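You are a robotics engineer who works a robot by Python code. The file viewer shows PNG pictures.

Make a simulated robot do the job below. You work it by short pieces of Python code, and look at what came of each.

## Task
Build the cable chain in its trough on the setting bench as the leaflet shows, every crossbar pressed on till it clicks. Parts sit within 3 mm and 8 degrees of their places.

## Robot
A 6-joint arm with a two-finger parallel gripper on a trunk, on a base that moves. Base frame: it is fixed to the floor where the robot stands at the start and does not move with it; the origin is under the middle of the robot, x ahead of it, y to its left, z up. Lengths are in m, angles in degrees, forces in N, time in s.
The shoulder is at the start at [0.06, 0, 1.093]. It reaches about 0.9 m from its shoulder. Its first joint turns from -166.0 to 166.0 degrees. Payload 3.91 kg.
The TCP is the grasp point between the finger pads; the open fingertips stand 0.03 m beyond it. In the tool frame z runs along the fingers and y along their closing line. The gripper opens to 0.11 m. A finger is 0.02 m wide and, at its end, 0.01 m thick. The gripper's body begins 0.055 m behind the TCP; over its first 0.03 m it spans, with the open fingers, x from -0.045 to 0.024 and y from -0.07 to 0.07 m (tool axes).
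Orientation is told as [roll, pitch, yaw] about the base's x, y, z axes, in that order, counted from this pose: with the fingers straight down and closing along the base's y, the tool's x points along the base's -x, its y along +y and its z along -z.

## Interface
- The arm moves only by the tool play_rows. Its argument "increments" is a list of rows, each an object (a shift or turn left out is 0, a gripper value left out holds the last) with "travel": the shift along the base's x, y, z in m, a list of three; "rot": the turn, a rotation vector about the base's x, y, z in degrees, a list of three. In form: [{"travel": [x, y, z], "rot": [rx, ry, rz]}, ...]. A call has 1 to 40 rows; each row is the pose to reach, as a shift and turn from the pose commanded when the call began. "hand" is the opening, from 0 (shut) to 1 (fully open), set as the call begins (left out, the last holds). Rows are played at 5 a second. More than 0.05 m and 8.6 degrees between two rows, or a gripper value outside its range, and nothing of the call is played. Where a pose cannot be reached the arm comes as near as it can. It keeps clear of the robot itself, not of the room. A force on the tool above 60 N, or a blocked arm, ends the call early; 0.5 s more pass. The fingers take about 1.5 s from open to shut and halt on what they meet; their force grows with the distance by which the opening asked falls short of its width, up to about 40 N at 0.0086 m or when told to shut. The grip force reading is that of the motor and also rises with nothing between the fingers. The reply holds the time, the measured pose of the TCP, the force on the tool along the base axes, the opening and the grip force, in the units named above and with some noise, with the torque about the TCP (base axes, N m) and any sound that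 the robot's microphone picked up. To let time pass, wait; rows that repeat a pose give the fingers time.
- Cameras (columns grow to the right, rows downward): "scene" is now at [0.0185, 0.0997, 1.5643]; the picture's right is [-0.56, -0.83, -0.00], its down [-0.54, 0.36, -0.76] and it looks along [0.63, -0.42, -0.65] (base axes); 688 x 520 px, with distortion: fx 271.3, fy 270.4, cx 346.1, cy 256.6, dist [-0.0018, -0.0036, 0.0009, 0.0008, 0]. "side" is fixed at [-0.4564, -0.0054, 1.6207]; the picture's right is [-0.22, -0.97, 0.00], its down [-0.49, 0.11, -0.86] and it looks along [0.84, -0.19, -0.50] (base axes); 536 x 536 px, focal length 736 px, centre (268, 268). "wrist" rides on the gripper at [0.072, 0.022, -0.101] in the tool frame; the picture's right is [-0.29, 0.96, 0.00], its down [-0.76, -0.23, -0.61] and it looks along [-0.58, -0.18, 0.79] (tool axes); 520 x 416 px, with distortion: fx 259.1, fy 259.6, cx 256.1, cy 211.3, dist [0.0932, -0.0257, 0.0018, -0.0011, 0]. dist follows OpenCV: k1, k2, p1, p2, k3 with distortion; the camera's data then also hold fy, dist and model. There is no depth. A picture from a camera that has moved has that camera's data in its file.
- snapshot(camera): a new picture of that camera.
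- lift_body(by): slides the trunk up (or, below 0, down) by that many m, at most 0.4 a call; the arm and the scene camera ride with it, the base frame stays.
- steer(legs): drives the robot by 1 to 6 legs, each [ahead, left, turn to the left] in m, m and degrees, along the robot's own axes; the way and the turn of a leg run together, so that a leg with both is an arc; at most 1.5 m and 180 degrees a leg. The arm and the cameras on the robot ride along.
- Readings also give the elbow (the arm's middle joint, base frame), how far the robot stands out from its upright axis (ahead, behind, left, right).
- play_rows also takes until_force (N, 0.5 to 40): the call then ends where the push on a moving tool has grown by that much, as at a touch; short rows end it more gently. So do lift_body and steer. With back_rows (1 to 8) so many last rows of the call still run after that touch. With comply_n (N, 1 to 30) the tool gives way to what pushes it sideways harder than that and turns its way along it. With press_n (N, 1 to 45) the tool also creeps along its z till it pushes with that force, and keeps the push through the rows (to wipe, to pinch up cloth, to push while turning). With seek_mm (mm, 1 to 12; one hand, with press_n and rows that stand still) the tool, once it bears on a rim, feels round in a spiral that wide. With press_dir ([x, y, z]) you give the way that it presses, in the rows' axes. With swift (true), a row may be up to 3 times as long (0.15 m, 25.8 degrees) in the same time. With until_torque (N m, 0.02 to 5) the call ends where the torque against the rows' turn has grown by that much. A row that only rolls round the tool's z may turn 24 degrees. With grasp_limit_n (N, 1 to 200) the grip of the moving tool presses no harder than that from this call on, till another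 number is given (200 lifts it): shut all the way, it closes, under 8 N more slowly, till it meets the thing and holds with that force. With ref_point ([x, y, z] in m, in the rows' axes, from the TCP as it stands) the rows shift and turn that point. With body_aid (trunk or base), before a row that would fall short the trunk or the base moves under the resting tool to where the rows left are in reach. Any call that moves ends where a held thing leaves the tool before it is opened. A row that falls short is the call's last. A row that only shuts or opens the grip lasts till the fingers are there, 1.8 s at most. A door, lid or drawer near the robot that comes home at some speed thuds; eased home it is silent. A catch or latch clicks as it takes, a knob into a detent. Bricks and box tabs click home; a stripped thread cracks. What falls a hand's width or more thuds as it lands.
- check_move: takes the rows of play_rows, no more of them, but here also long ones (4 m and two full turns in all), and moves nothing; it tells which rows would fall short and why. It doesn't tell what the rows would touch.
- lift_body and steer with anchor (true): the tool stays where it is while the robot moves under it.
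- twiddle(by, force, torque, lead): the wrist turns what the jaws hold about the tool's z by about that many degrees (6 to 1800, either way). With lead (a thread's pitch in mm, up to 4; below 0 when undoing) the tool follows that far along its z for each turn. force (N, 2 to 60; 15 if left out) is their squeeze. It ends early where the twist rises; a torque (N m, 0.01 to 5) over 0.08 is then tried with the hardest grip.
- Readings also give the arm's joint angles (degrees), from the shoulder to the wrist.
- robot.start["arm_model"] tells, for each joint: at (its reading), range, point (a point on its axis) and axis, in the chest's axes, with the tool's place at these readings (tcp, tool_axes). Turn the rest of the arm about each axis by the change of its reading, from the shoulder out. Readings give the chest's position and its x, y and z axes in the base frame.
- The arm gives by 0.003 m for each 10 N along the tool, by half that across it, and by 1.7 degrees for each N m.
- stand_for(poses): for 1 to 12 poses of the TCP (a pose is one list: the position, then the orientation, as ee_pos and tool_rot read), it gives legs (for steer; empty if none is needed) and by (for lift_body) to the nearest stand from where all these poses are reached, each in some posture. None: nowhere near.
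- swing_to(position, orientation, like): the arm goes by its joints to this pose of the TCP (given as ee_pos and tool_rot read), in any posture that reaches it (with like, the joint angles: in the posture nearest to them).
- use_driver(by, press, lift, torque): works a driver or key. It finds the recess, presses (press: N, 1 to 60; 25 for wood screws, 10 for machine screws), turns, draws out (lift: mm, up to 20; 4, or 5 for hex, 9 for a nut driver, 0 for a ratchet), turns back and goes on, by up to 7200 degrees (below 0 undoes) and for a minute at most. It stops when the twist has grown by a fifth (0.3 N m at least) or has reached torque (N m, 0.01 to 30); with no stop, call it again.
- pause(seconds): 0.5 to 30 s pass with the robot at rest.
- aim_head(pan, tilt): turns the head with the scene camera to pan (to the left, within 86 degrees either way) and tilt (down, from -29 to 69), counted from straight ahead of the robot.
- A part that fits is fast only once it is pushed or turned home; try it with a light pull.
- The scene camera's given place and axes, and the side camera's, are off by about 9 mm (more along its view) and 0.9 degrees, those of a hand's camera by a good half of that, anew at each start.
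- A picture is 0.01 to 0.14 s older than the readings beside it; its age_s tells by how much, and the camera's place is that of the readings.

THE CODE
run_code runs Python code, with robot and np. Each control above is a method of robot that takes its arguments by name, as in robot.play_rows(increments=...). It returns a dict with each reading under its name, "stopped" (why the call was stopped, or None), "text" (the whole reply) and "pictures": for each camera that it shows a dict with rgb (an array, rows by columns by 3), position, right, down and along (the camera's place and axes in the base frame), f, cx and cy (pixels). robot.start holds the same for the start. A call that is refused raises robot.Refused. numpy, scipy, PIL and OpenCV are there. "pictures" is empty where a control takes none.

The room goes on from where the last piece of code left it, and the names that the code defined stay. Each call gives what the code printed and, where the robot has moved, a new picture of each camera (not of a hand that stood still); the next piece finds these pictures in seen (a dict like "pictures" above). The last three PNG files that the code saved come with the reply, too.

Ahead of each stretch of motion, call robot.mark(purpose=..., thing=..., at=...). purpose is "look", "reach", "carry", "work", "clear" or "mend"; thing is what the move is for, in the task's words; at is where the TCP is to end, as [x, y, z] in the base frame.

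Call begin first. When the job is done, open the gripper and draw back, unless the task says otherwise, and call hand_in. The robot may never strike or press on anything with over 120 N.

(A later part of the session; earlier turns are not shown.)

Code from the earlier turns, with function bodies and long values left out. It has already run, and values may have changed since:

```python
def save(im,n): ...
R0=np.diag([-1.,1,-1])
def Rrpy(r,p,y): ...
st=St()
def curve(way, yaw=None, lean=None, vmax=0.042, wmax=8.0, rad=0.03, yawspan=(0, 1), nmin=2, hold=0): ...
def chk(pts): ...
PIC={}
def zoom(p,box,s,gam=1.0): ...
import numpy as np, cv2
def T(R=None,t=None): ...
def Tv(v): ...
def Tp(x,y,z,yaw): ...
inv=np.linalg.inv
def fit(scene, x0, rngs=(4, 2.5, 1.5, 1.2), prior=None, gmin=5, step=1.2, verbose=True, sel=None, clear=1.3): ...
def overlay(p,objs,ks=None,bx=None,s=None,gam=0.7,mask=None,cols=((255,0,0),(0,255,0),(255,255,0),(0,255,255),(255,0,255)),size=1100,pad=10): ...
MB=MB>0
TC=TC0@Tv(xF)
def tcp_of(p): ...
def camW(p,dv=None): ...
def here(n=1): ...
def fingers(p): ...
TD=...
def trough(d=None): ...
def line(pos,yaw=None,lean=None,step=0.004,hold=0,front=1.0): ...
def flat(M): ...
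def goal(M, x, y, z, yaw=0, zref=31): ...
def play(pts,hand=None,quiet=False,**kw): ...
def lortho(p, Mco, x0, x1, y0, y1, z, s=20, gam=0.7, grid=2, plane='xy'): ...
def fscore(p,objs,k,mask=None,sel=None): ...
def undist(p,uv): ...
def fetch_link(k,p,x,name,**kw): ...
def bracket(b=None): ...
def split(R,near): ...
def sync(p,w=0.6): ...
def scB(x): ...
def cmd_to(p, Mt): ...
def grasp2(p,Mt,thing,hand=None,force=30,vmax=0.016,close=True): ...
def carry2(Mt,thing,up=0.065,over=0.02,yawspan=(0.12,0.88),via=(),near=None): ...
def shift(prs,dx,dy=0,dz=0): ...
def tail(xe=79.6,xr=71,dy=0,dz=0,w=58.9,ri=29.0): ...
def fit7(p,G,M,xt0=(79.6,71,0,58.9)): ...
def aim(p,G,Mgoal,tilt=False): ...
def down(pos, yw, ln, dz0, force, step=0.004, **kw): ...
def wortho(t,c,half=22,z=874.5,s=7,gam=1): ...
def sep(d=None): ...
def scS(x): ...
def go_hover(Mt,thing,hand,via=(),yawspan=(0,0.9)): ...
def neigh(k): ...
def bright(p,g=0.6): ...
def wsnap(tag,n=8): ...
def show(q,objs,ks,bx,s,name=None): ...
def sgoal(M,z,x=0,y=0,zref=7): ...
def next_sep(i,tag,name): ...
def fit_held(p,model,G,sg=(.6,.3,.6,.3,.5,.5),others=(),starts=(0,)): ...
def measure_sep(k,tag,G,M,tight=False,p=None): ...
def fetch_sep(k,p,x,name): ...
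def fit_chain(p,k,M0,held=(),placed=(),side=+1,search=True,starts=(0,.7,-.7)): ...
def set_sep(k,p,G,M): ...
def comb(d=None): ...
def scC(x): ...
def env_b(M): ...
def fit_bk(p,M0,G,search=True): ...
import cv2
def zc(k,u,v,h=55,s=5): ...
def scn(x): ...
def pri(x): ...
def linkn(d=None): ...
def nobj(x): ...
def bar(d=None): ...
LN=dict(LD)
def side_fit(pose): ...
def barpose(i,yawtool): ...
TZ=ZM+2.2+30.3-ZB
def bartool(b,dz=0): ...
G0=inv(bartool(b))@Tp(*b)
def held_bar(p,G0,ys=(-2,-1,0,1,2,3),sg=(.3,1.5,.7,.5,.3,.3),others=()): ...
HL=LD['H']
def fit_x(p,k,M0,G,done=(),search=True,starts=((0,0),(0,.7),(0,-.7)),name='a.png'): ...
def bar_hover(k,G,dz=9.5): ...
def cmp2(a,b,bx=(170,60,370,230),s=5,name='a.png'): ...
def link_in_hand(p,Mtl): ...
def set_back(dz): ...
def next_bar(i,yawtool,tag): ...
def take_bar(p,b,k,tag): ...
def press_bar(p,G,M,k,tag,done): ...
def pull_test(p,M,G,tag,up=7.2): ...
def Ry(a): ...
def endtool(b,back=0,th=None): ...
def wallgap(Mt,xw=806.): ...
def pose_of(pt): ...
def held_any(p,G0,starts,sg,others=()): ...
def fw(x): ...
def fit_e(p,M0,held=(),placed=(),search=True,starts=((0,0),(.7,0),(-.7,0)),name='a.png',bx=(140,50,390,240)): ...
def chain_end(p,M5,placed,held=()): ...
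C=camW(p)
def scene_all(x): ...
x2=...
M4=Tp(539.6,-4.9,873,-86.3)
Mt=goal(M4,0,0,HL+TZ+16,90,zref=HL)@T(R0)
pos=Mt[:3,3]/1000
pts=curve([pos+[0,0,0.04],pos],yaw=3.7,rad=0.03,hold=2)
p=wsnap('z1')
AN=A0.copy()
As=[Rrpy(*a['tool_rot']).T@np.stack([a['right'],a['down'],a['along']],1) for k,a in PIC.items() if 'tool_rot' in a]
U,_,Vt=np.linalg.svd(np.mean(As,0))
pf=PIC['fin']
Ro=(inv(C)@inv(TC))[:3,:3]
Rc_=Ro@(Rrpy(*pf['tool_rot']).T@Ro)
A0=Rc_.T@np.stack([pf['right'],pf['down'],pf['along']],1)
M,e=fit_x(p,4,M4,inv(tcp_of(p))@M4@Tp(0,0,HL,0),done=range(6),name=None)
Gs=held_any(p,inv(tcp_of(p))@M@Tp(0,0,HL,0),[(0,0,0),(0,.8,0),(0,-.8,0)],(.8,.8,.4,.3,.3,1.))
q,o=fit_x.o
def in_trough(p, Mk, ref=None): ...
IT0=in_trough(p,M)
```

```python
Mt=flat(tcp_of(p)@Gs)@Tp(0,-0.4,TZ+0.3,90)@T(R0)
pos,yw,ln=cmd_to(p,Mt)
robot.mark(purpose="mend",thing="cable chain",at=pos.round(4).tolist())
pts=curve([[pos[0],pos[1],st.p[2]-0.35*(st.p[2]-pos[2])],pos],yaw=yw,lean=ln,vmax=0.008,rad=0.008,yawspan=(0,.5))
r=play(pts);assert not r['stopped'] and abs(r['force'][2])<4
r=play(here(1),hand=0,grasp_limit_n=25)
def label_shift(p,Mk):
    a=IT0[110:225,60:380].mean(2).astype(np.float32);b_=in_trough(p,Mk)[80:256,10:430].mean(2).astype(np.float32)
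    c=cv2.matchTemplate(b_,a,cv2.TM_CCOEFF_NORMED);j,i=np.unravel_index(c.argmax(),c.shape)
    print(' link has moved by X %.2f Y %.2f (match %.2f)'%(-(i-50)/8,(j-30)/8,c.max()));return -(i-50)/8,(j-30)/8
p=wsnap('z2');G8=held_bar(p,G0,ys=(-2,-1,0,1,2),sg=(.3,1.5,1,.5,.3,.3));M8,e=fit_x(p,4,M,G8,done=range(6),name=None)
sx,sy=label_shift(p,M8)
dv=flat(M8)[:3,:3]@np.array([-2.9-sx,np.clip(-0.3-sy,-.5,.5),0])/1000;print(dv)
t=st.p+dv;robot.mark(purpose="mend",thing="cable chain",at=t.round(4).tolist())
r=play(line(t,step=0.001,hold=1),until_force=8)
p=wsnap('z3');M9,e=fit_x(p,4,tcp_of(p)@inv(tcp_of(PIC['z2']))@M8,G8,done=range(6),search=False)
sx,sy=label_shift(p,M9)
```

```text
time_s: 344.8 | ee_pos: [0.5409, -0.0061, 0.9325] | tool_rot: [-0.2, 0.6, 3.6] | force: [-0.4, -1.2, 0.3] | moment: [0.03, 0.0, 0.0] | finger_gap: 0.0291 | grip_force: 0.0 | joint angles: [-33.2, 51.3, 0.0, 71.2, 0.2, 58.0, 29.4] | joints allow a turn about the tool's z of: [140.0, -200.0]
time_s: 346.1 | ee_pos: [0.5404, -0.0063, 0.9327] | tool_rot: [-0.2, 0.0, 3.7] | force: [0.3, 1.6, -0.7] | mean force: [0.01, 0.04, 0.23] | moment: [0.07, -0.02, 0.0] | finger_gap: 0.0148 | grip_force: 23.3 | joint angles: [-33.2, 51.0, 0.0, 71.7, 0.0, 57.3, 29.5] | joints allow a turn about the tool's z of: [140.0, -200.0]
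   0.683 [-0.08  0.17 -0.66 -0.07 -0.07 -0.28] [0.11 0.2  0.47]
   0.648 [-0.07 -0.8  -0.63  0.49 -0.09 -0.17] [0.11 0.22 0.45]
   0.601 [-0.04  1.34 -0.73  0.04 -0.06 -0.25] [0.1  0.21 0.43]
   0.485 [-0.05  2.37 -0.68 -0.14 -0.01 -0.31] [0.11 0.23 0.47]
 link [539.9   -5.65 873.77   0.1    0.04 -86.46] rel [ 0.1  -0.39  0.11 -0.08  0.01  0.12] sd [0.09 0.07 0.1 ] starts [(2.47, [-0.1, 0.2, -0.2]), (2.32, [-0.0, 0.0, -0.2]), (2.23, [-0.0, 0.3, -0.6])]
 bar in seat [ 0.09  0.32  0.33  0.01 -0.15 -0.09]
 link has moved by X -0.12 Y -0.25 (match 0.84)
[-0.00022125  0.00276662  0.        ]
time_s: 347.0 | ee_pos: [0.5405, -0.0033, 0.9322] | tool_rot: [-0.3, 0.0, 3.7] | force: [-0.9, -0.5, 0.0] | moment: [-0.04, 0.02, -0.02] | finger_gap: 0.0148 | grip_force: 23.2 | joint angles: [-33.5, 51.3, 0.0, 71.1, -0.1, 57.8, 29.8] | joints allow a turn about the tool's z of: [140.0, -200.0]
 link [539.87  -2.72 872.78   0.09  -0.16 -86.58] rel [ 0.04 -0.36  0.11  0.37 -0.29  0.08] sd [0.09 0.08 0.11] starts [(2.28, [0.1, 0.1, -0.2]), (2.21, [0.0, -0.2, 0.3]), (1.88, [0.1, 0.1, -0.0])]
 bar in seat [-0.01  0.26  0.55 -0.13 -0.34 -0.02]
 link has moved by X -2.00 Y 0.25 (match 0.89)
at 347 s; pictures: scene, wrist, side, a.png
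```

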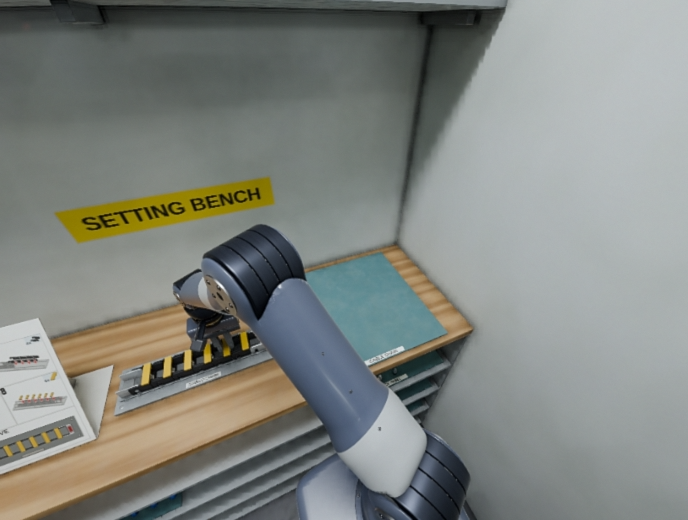

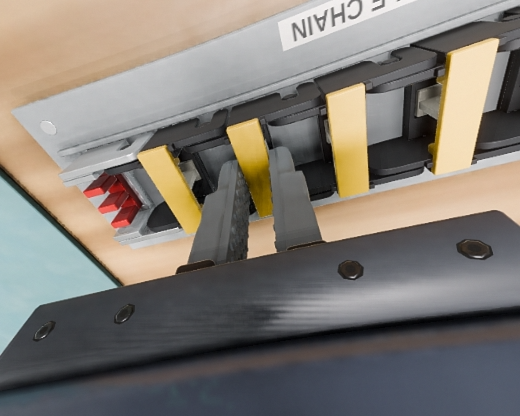

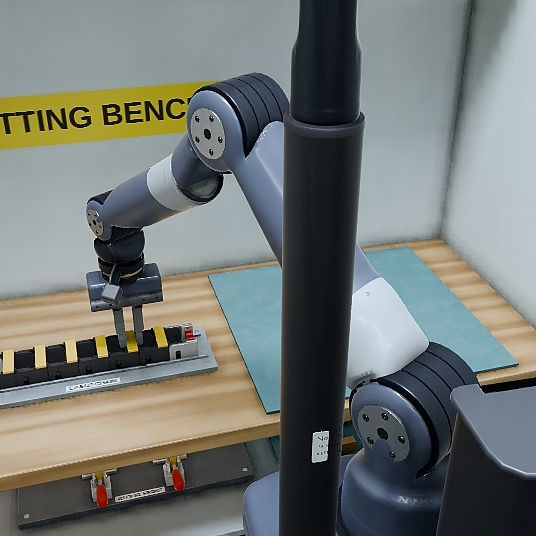

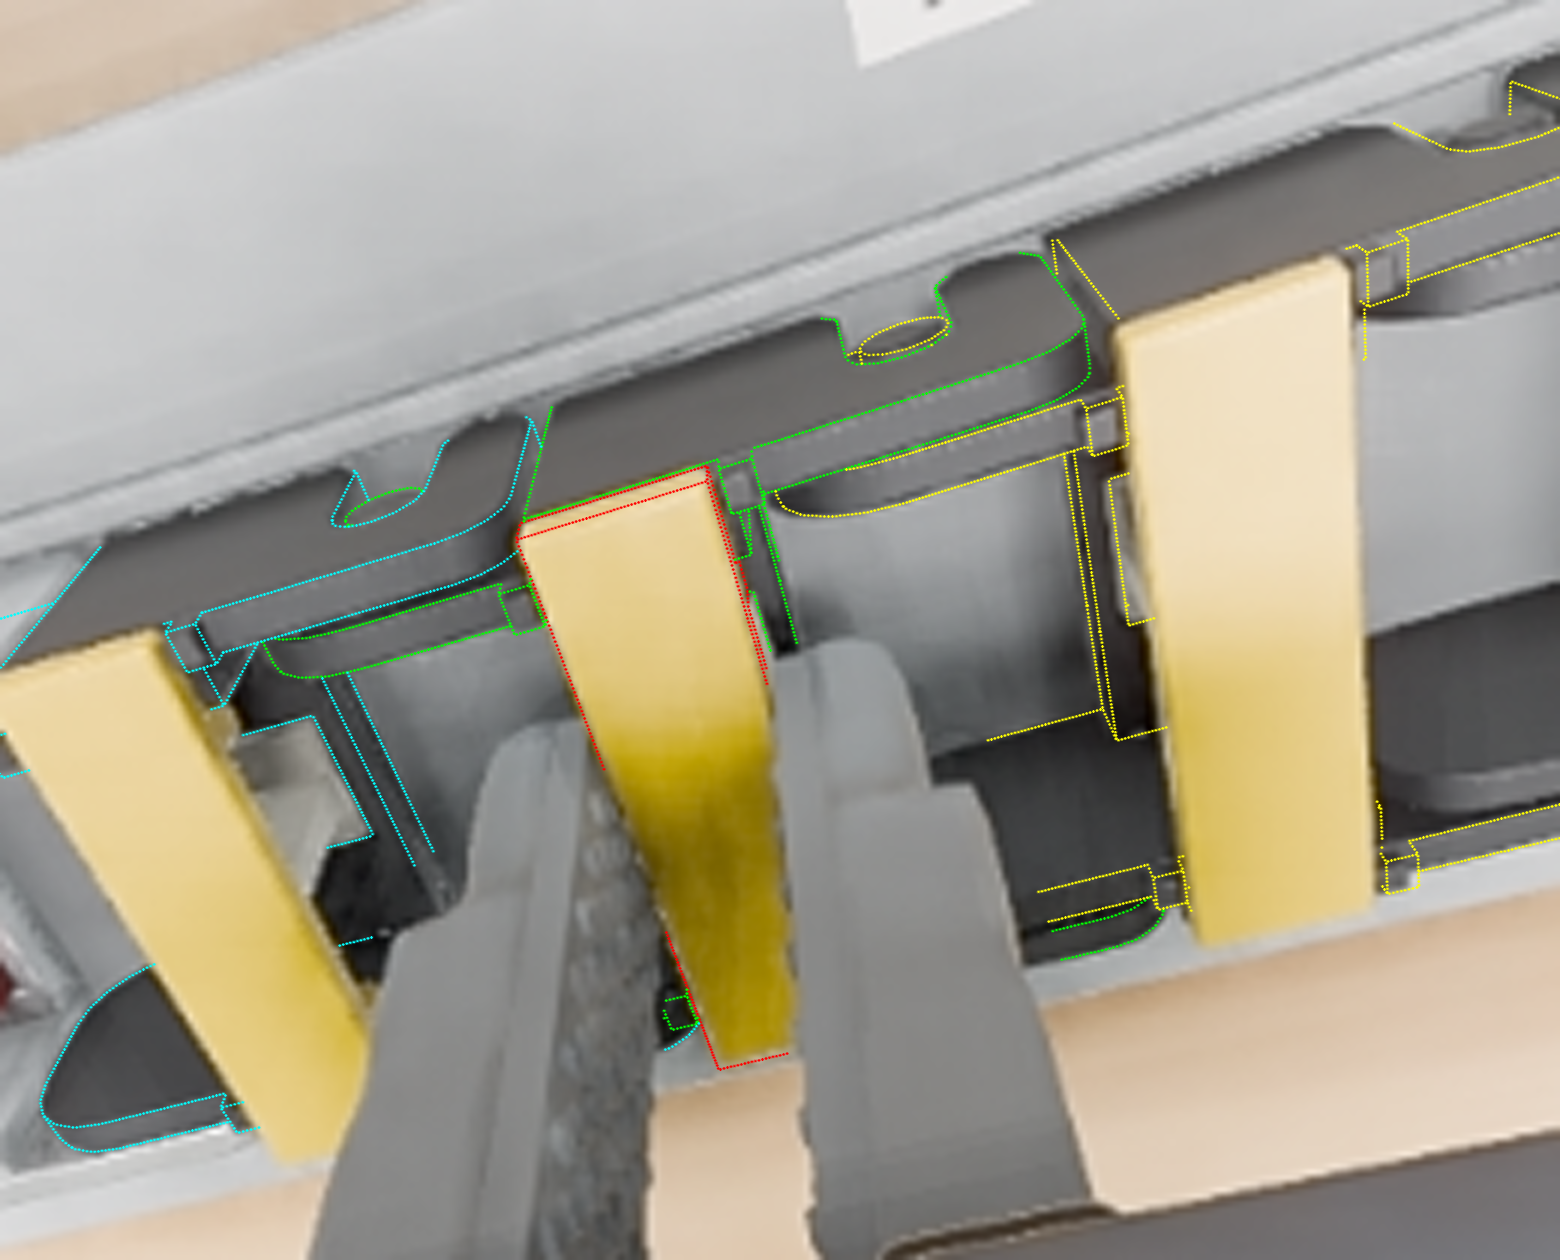

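```python
def pitches(p,Mk,k,held=()):
    q=bright(p,.65);C_=camW(p);lk=linkn(LN);lb=lk+shift(bar(),0,0,HL)
    def objs(x):
        M_=Mk@Tv(x[:6])
        o=[(lb,C_@M_),(lb,C_@M_@Tp(-x[6],x[7],0,x[8])),(lb,C_@M_@Tp(x[9],x[10],0,x[11])),(lb,C_@M_@Tp(-x[6]-x[12],x[13],0,0))]
        return o+[(sep(),a[1]@Tp(0,0,2.9,0)) for a in o]+[fingers(p),(tail(150,150,0,0),C_@M_),(bracket(),C_@M_@Tp(95,0,0,0))]
    x0=np.r_[np.zeros(6),47.5,0,0,47.5,0,0,47.5,0]
    for j,ob in ((6,1),(9,2),(12,3)):
        sc=[]
        for v in np.arange(46.,49.1,.2):
            xt=x0.copy();xt[j]=v;sc.append((fscore(q,objs(xt),ob),v))
        x0[j]=max(sc)[1]
    sg_=np.r_[1,1,1,.15,.15,.4,1,.4,.3,1,.4,.3,1,.4]
    x,sd=fit(lambda x:[(q,objs(x),[0,1,2,3],MB)],x0,rngs=(1.2,1.0,.9),prior=lambda x:(x-x0)/sg_*.6,gmin=4,verbose=False)
    print(p['tag'],'pitches 3-4 %.2f  4-5 %.2f  5-6 %.2f'%(x[12],x[6],x[9]),x[:6].round(2));return Mk@Tv(x[:6]),q,objs(x)
Ma,_,_=pitches(PIC['z1'],M,4);Mc,q,o=pitches(PIC['z3'],M9,4)
IT0=in_trough(PIC['z1'],Ma);label_shift(PIC['z3'],Mc)
show(q,o,[0,1,2,3],(130,20,510,240),4,'a.png')
```

```text
z1 pitches 3-4 48.28  4-5 48.09  5-6 47.34 [ 0.06  0.02 -0.05 -0.   -0.03 -0.03]
z3 pitches 3-4 47.49  4-5 47.48  5-6 48.08 [0.02 0.06 0.03 0.1  0.14 0.1 ]
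 link has moved by X -2.00 Y 0.25 (match 0.89)
at 347 s; pictures: a.png
```

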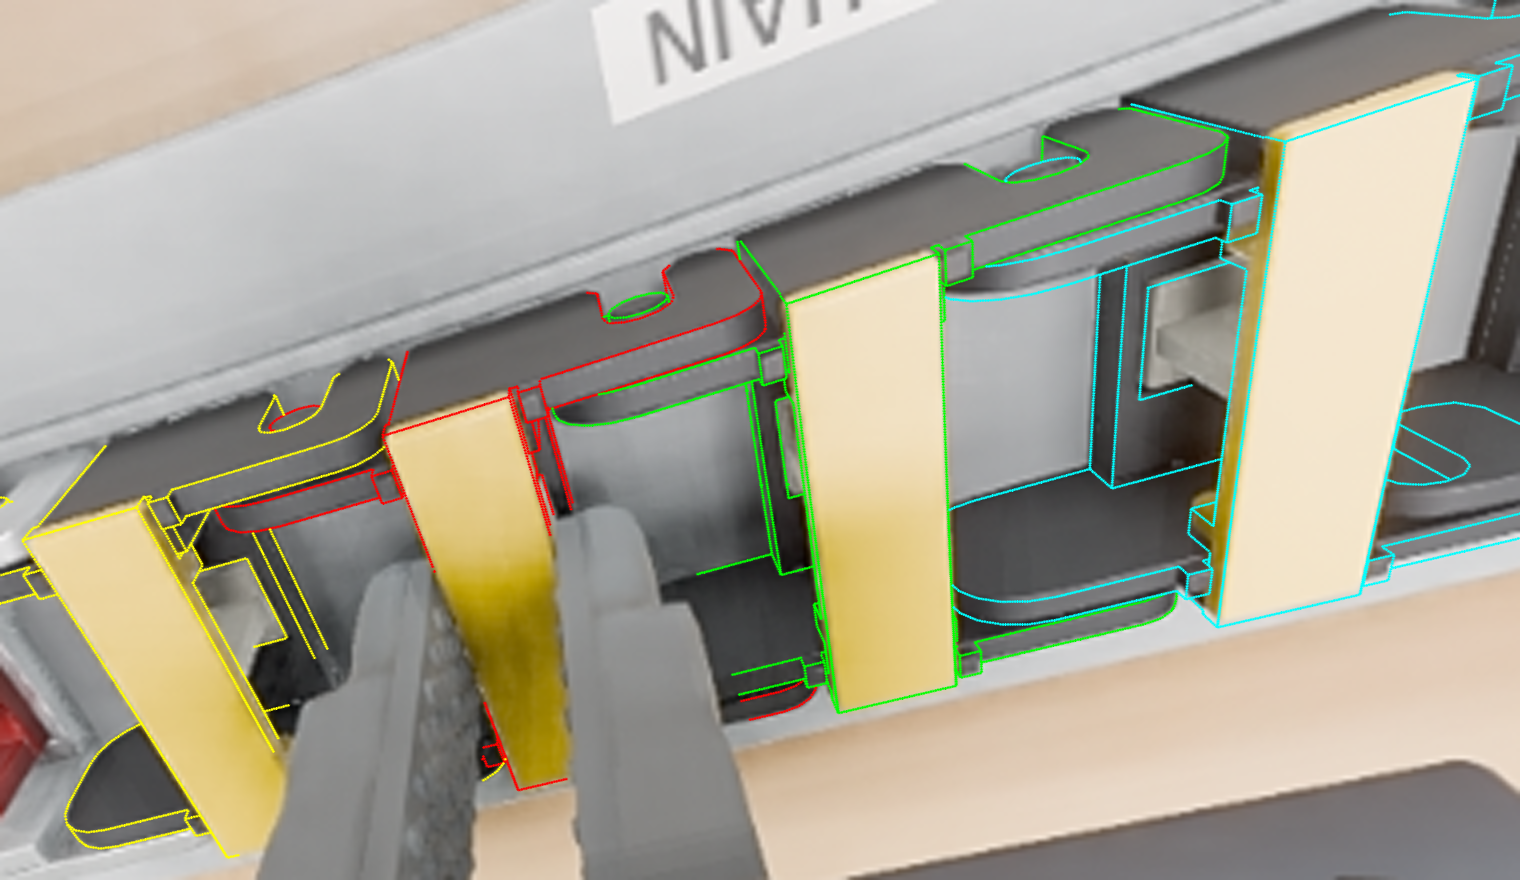

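```python
t=np.array([0.515,0.045,1.085])
pts=here(2)+curve([st.p+[0,0,0.06],t],yaw=3.5,rad=0.035,hold=2)
assert chk(pts)
robot.mark(purpose="clear",thing="cable chain",at=t.tolist())
r=play(pts,hand=0.33)
p=wsnap('fin2',n=16)
q=bright(p,.75);C=camW(p);lk=linkn(LN);nomX=25.0+47.75*np.arange(7)
def scene_all(x):
    A=AN@Tv(x[:6]);E=x[6:34].reshape(7,4);td=dict(TD);td['xb']=344.1+x[34];td['rb']=335.3+x[34]
    Ms=[A@Tp(nomX[k]+E[k,0],E[k,1],E[k,2],E[k,3]) for k in range(7)]
    o=[(trough(td),C@A)]+[(lk+shift(bar(),0,0,HL),C@Ms[k]) for k in range(6)]+[(bracket(),C@Ms[6]),(comb(),C@Ms[6]@Tp(x[35],x[36],3.3+x[37],x[38]))]
    return o+[(sep(),C@Ms[k]@Tp(0,0,2.9,0)) for k in range(6)]+[fingers(p)]
xb=np.zeros(39);xb[:6]=x2[:6];sc=[]
for dx in np.arange(-2.5,2.6,.5):
    for dy in np.arange(-2.5,2.6,.5):
        xt=xb.copy();xt[:2]+=[dx,dy];o=scene_all(xt);sc.append((sum(float(fscore(q,o,j)) for j in (0,1,2)),dx,dy))
xb[:2]+=max(sc)[1:]
for it in range(2):
    for k in range(7):
        sc=[]
        for dx in np.arange(-3,3.1,.25):
            xt=xb.copy();xt[6+4*k]=dx;sc.append((float(fscore(q,scene_all(xt),k+1)),dx))
        xb[6+4*k]=max(sc)[1]
    xp_=np.r_[xb[:6],np.c_[xb[6:34:4],np.zeros((7,3))].ravel(),np.zeros(5)]
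    xb,sd=fit(lambda x:[(q,scene_all(x),list(range(9)),MB)],xb,rngs=(1.1,.9,.8),prior=lambda x:(x-xp_)/np.r_[3,3,1.5,.3,.3,.5,np.tile([2,.6,.5,.6],7),1,.7,.7,1,2]*.6,gmin=4,step=1.2)
E=xb[6:34].reshape(7,4);print('trough',xb[:6].round(2),'end',(344.1+xb[34]).round(2));print('dX dY dZ yaw\n',E.round(2));print('comb',xb[35:].round(2))
print('pitches',np.diff(nomX+E[:,0]).round(2),'bracket to end',(344.1+xb[34]-nomX[6]-E[6,0]).round(2))
qq=dict(q);qq['rgb']=np.clip(q['rgb'],0,255).astype(np.uint8);o=scene_all(xb);cols=[(0,0,255)]+[(255,0,0),(0,200,0)]*3+[(255,0,255),(0,255,255)]+[(0,128,255)]*6
save(overlay(qq,o,ks=list(range(15)),mask=MB,bx=(85,40,300,200),s=7,gam=1,cols=cols),'a.png')
save(overlay(qq,o,ks=list(range(15)),mask=MB,bx=(280,0,510,150),s=7,gam=1,cols=cols),'b.png')
save(zoom(p,(70,0,520,210),4,.75),'c.png')
```

```text
time_s: 349.6 | ee_pos: [0.5164, 0.0452, 1.0887] | tool_rot: [-0.3, 0.2, 3.8] | force: [-0.6, -0.5, -0.4] | mean force: [-0.03, 0.69, 0.11] | moment: [0.0, -0.01, 0.03] | finger_gap: 0.0358 | grip_force: 0.1 | joint angles: [-39.1, 41.2, 0.0, 59.7, -0.1, 79.4, 35.4] | joints allow a turn about the tool's z of: [130.0, -200.0]
fit: v0k0 n901 0.32 v0k1 n373 0.28 v0k2 n286 0.27 v0k3 n208 0.27 v0k4 n200 0.25 v0k5 n205 0.26 v0k6 n233 0.23 v0k7 n185 0.22 v0k8 n117 0.25
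fit: v0k0 n911 0.30 v0k1 n373 0.28 v0k2 n299 0.27 v0k3 n207 0.26 v0k4 n199 0.25 v0k5 n199 0.26 v0k6 n232 0.22 v0k7 n185 0.22 v0k8 n117 0.25
trough [ 0.56 -0.98  2.18  0.33  0.36  0.51] end 344.79
dX dY dZ yaw
 [[-0.17 -0.01 -0.41 -0.19]
 [ 0.21 -0.26 -0.29 -0.06]
 [-0.1   0.07 -0.15 -0.13]
 [-0.5   0.32  0.01 -0.18]
 [-0.8   0.62  0.05 -0.19]
 [-0.41  0.2   0.07 -0.16]
 [-0.28 -0.27 -0.09 -0.01]]
comb [-0.38  0.3  -0.4   0.81]
pitches [48.13 47.44 47.35 47.45 48.14 47.88] bracket to end 33.58
at 350 s; pictures: scene, wrist, side, a.png, b.png, c.png
```

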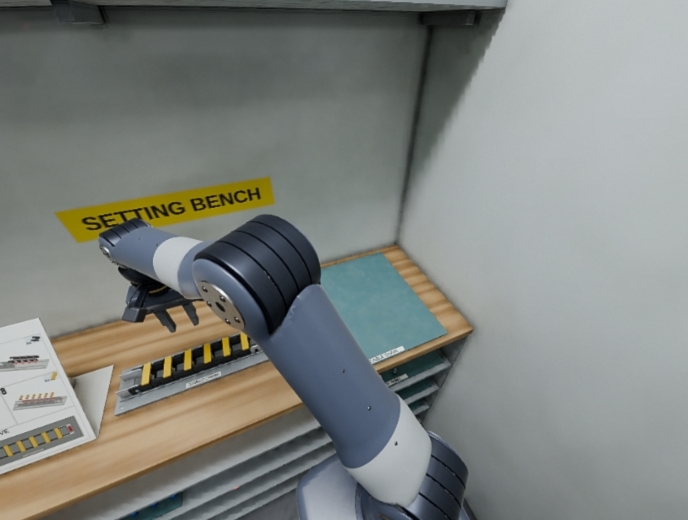

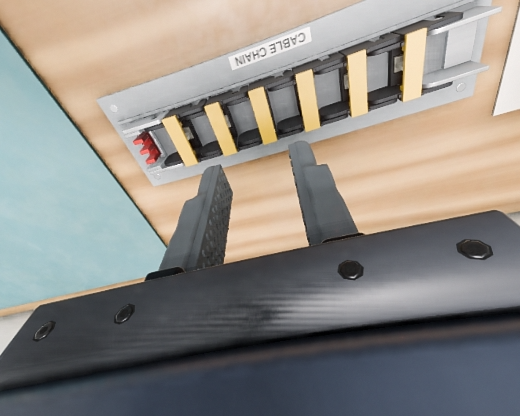

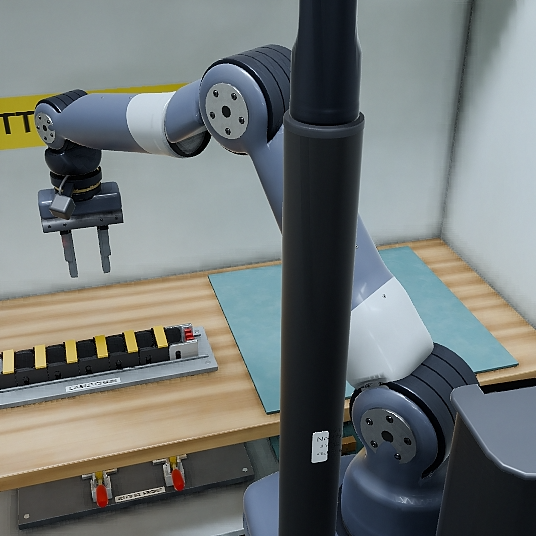

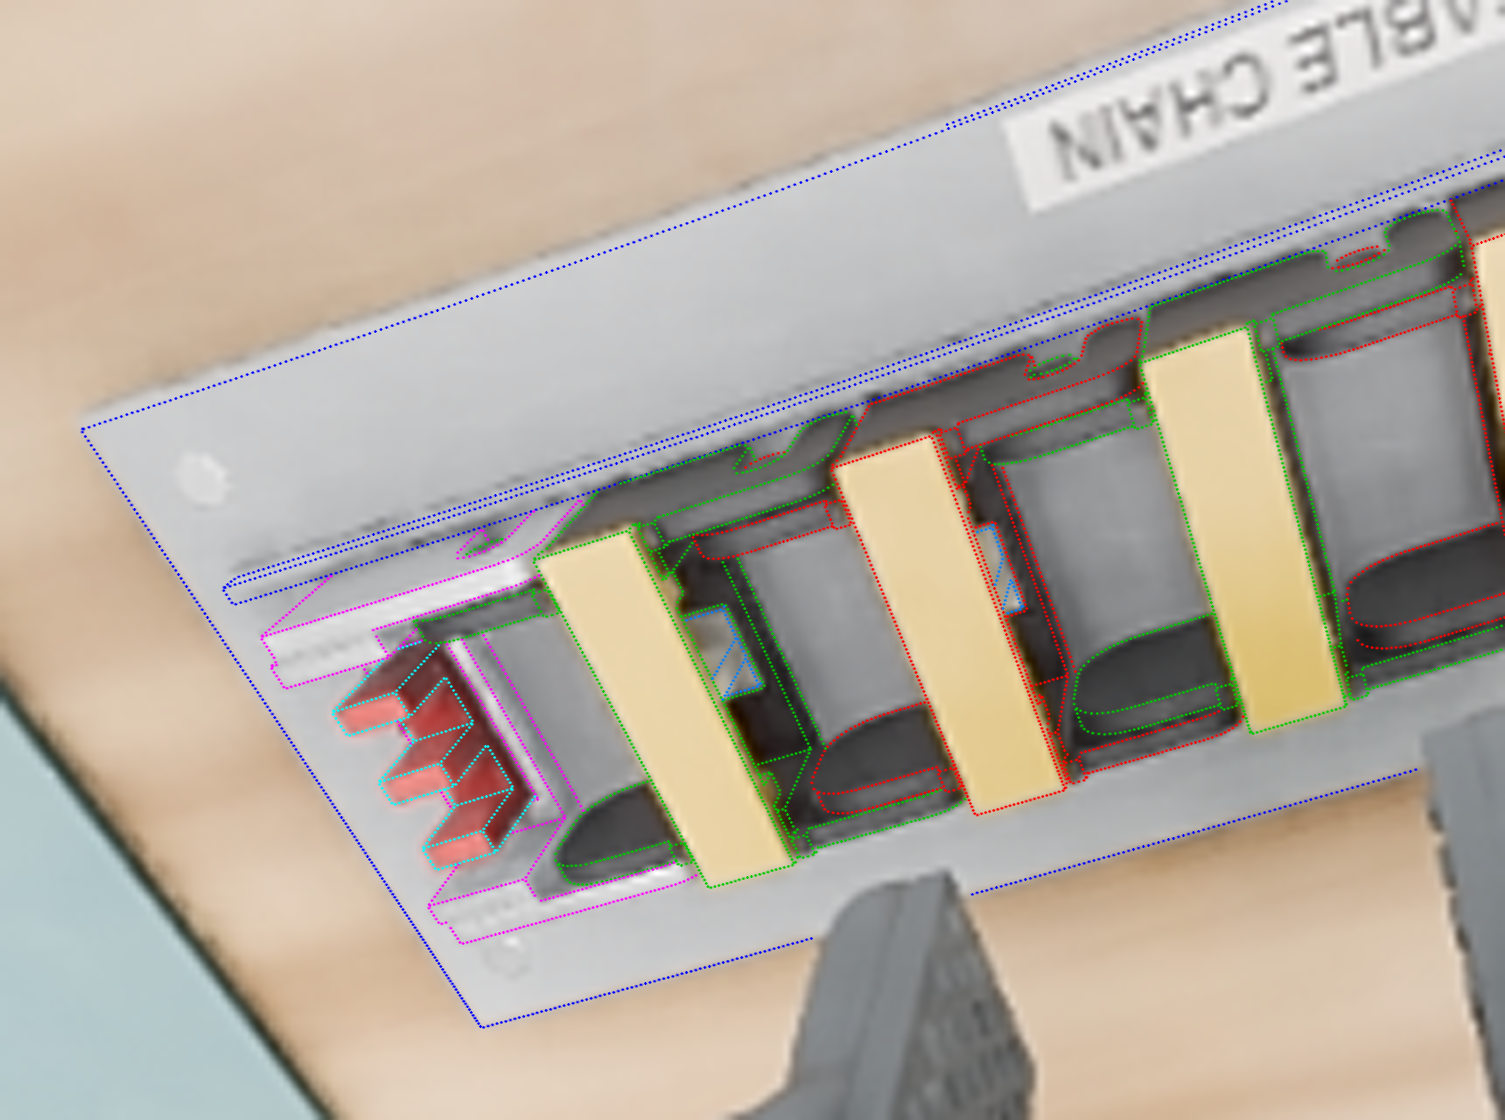

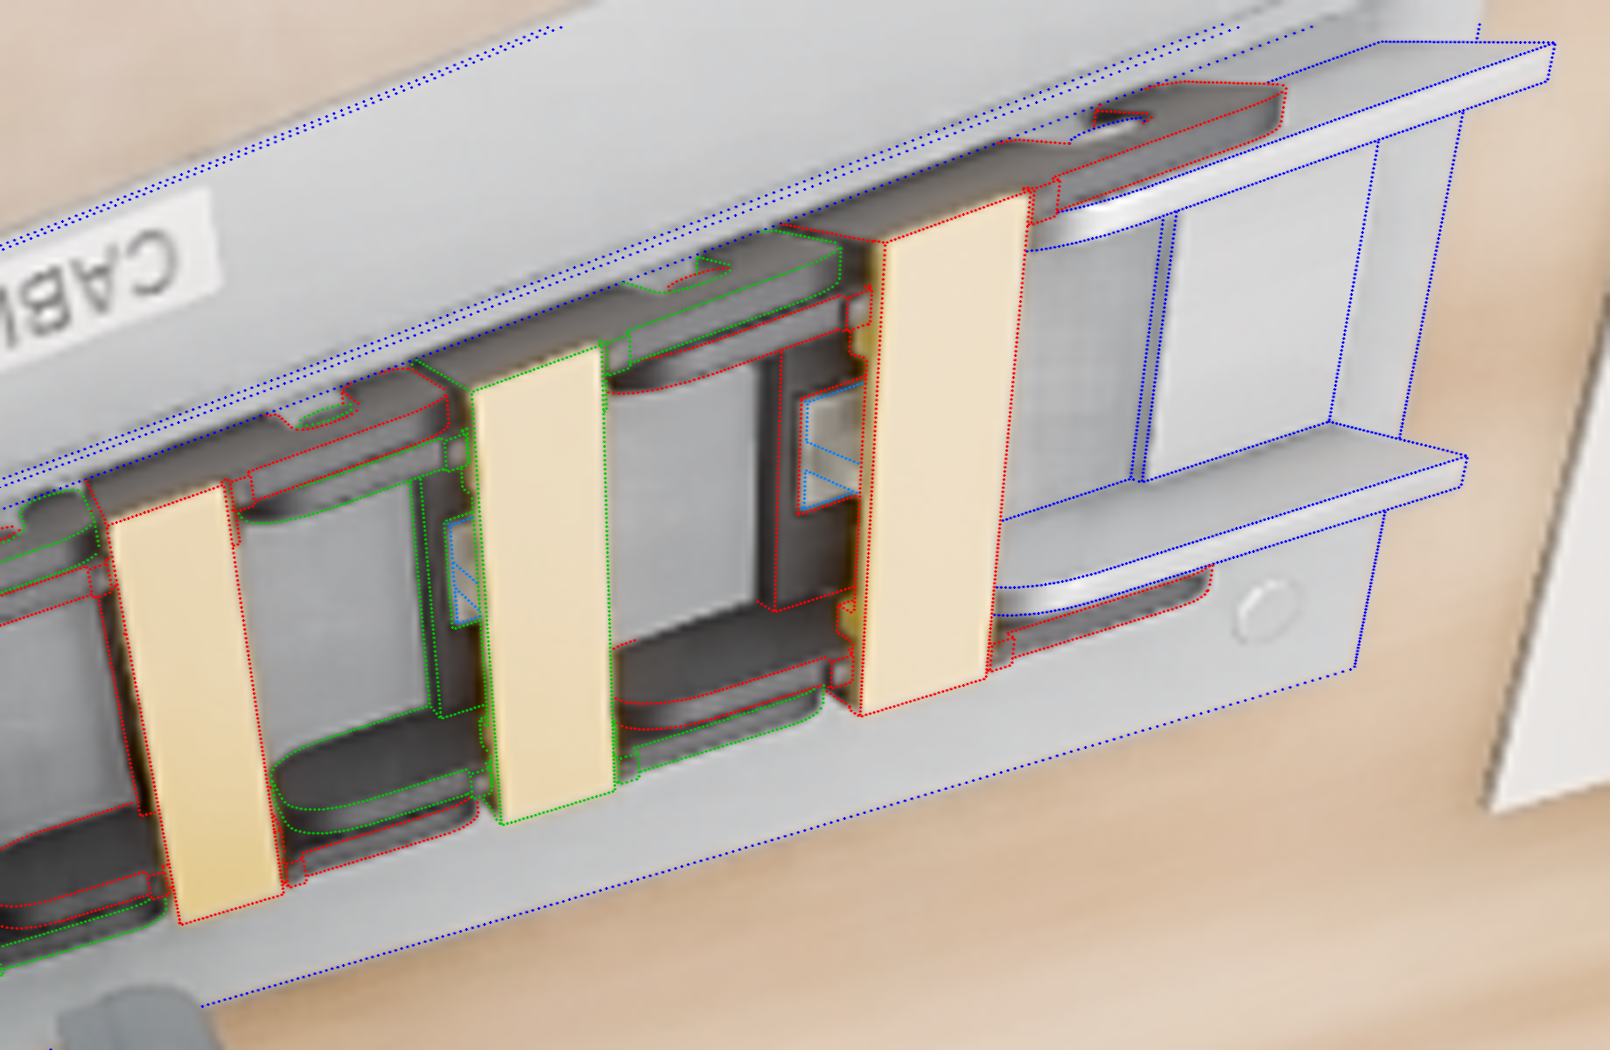

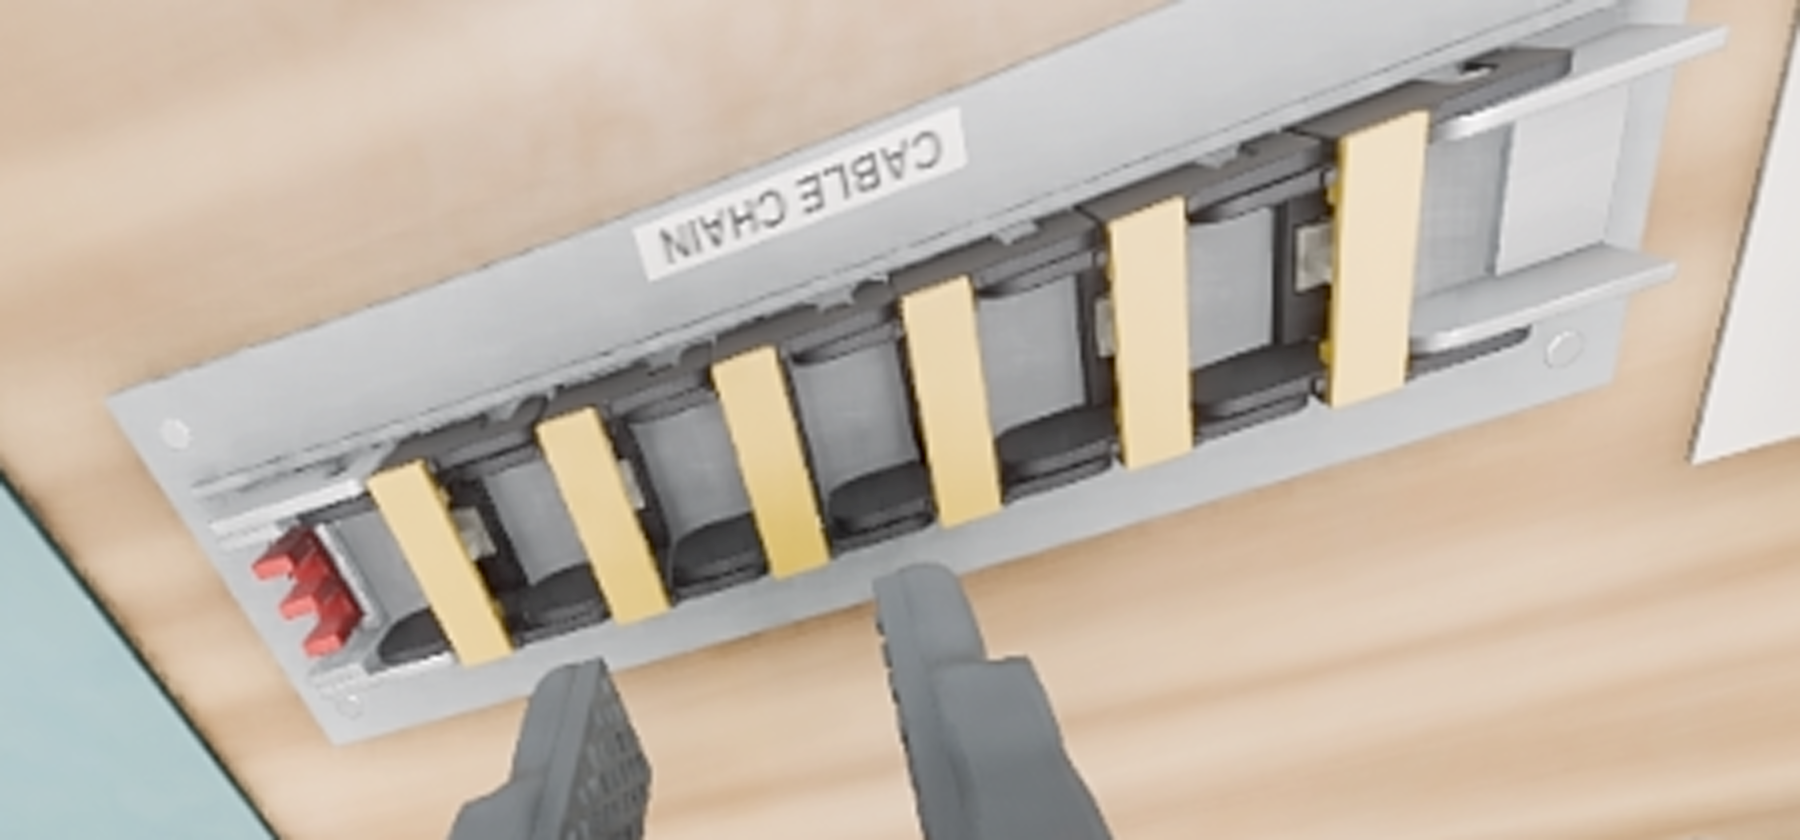

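Request:
hand_in()

```text
Handed in.
```

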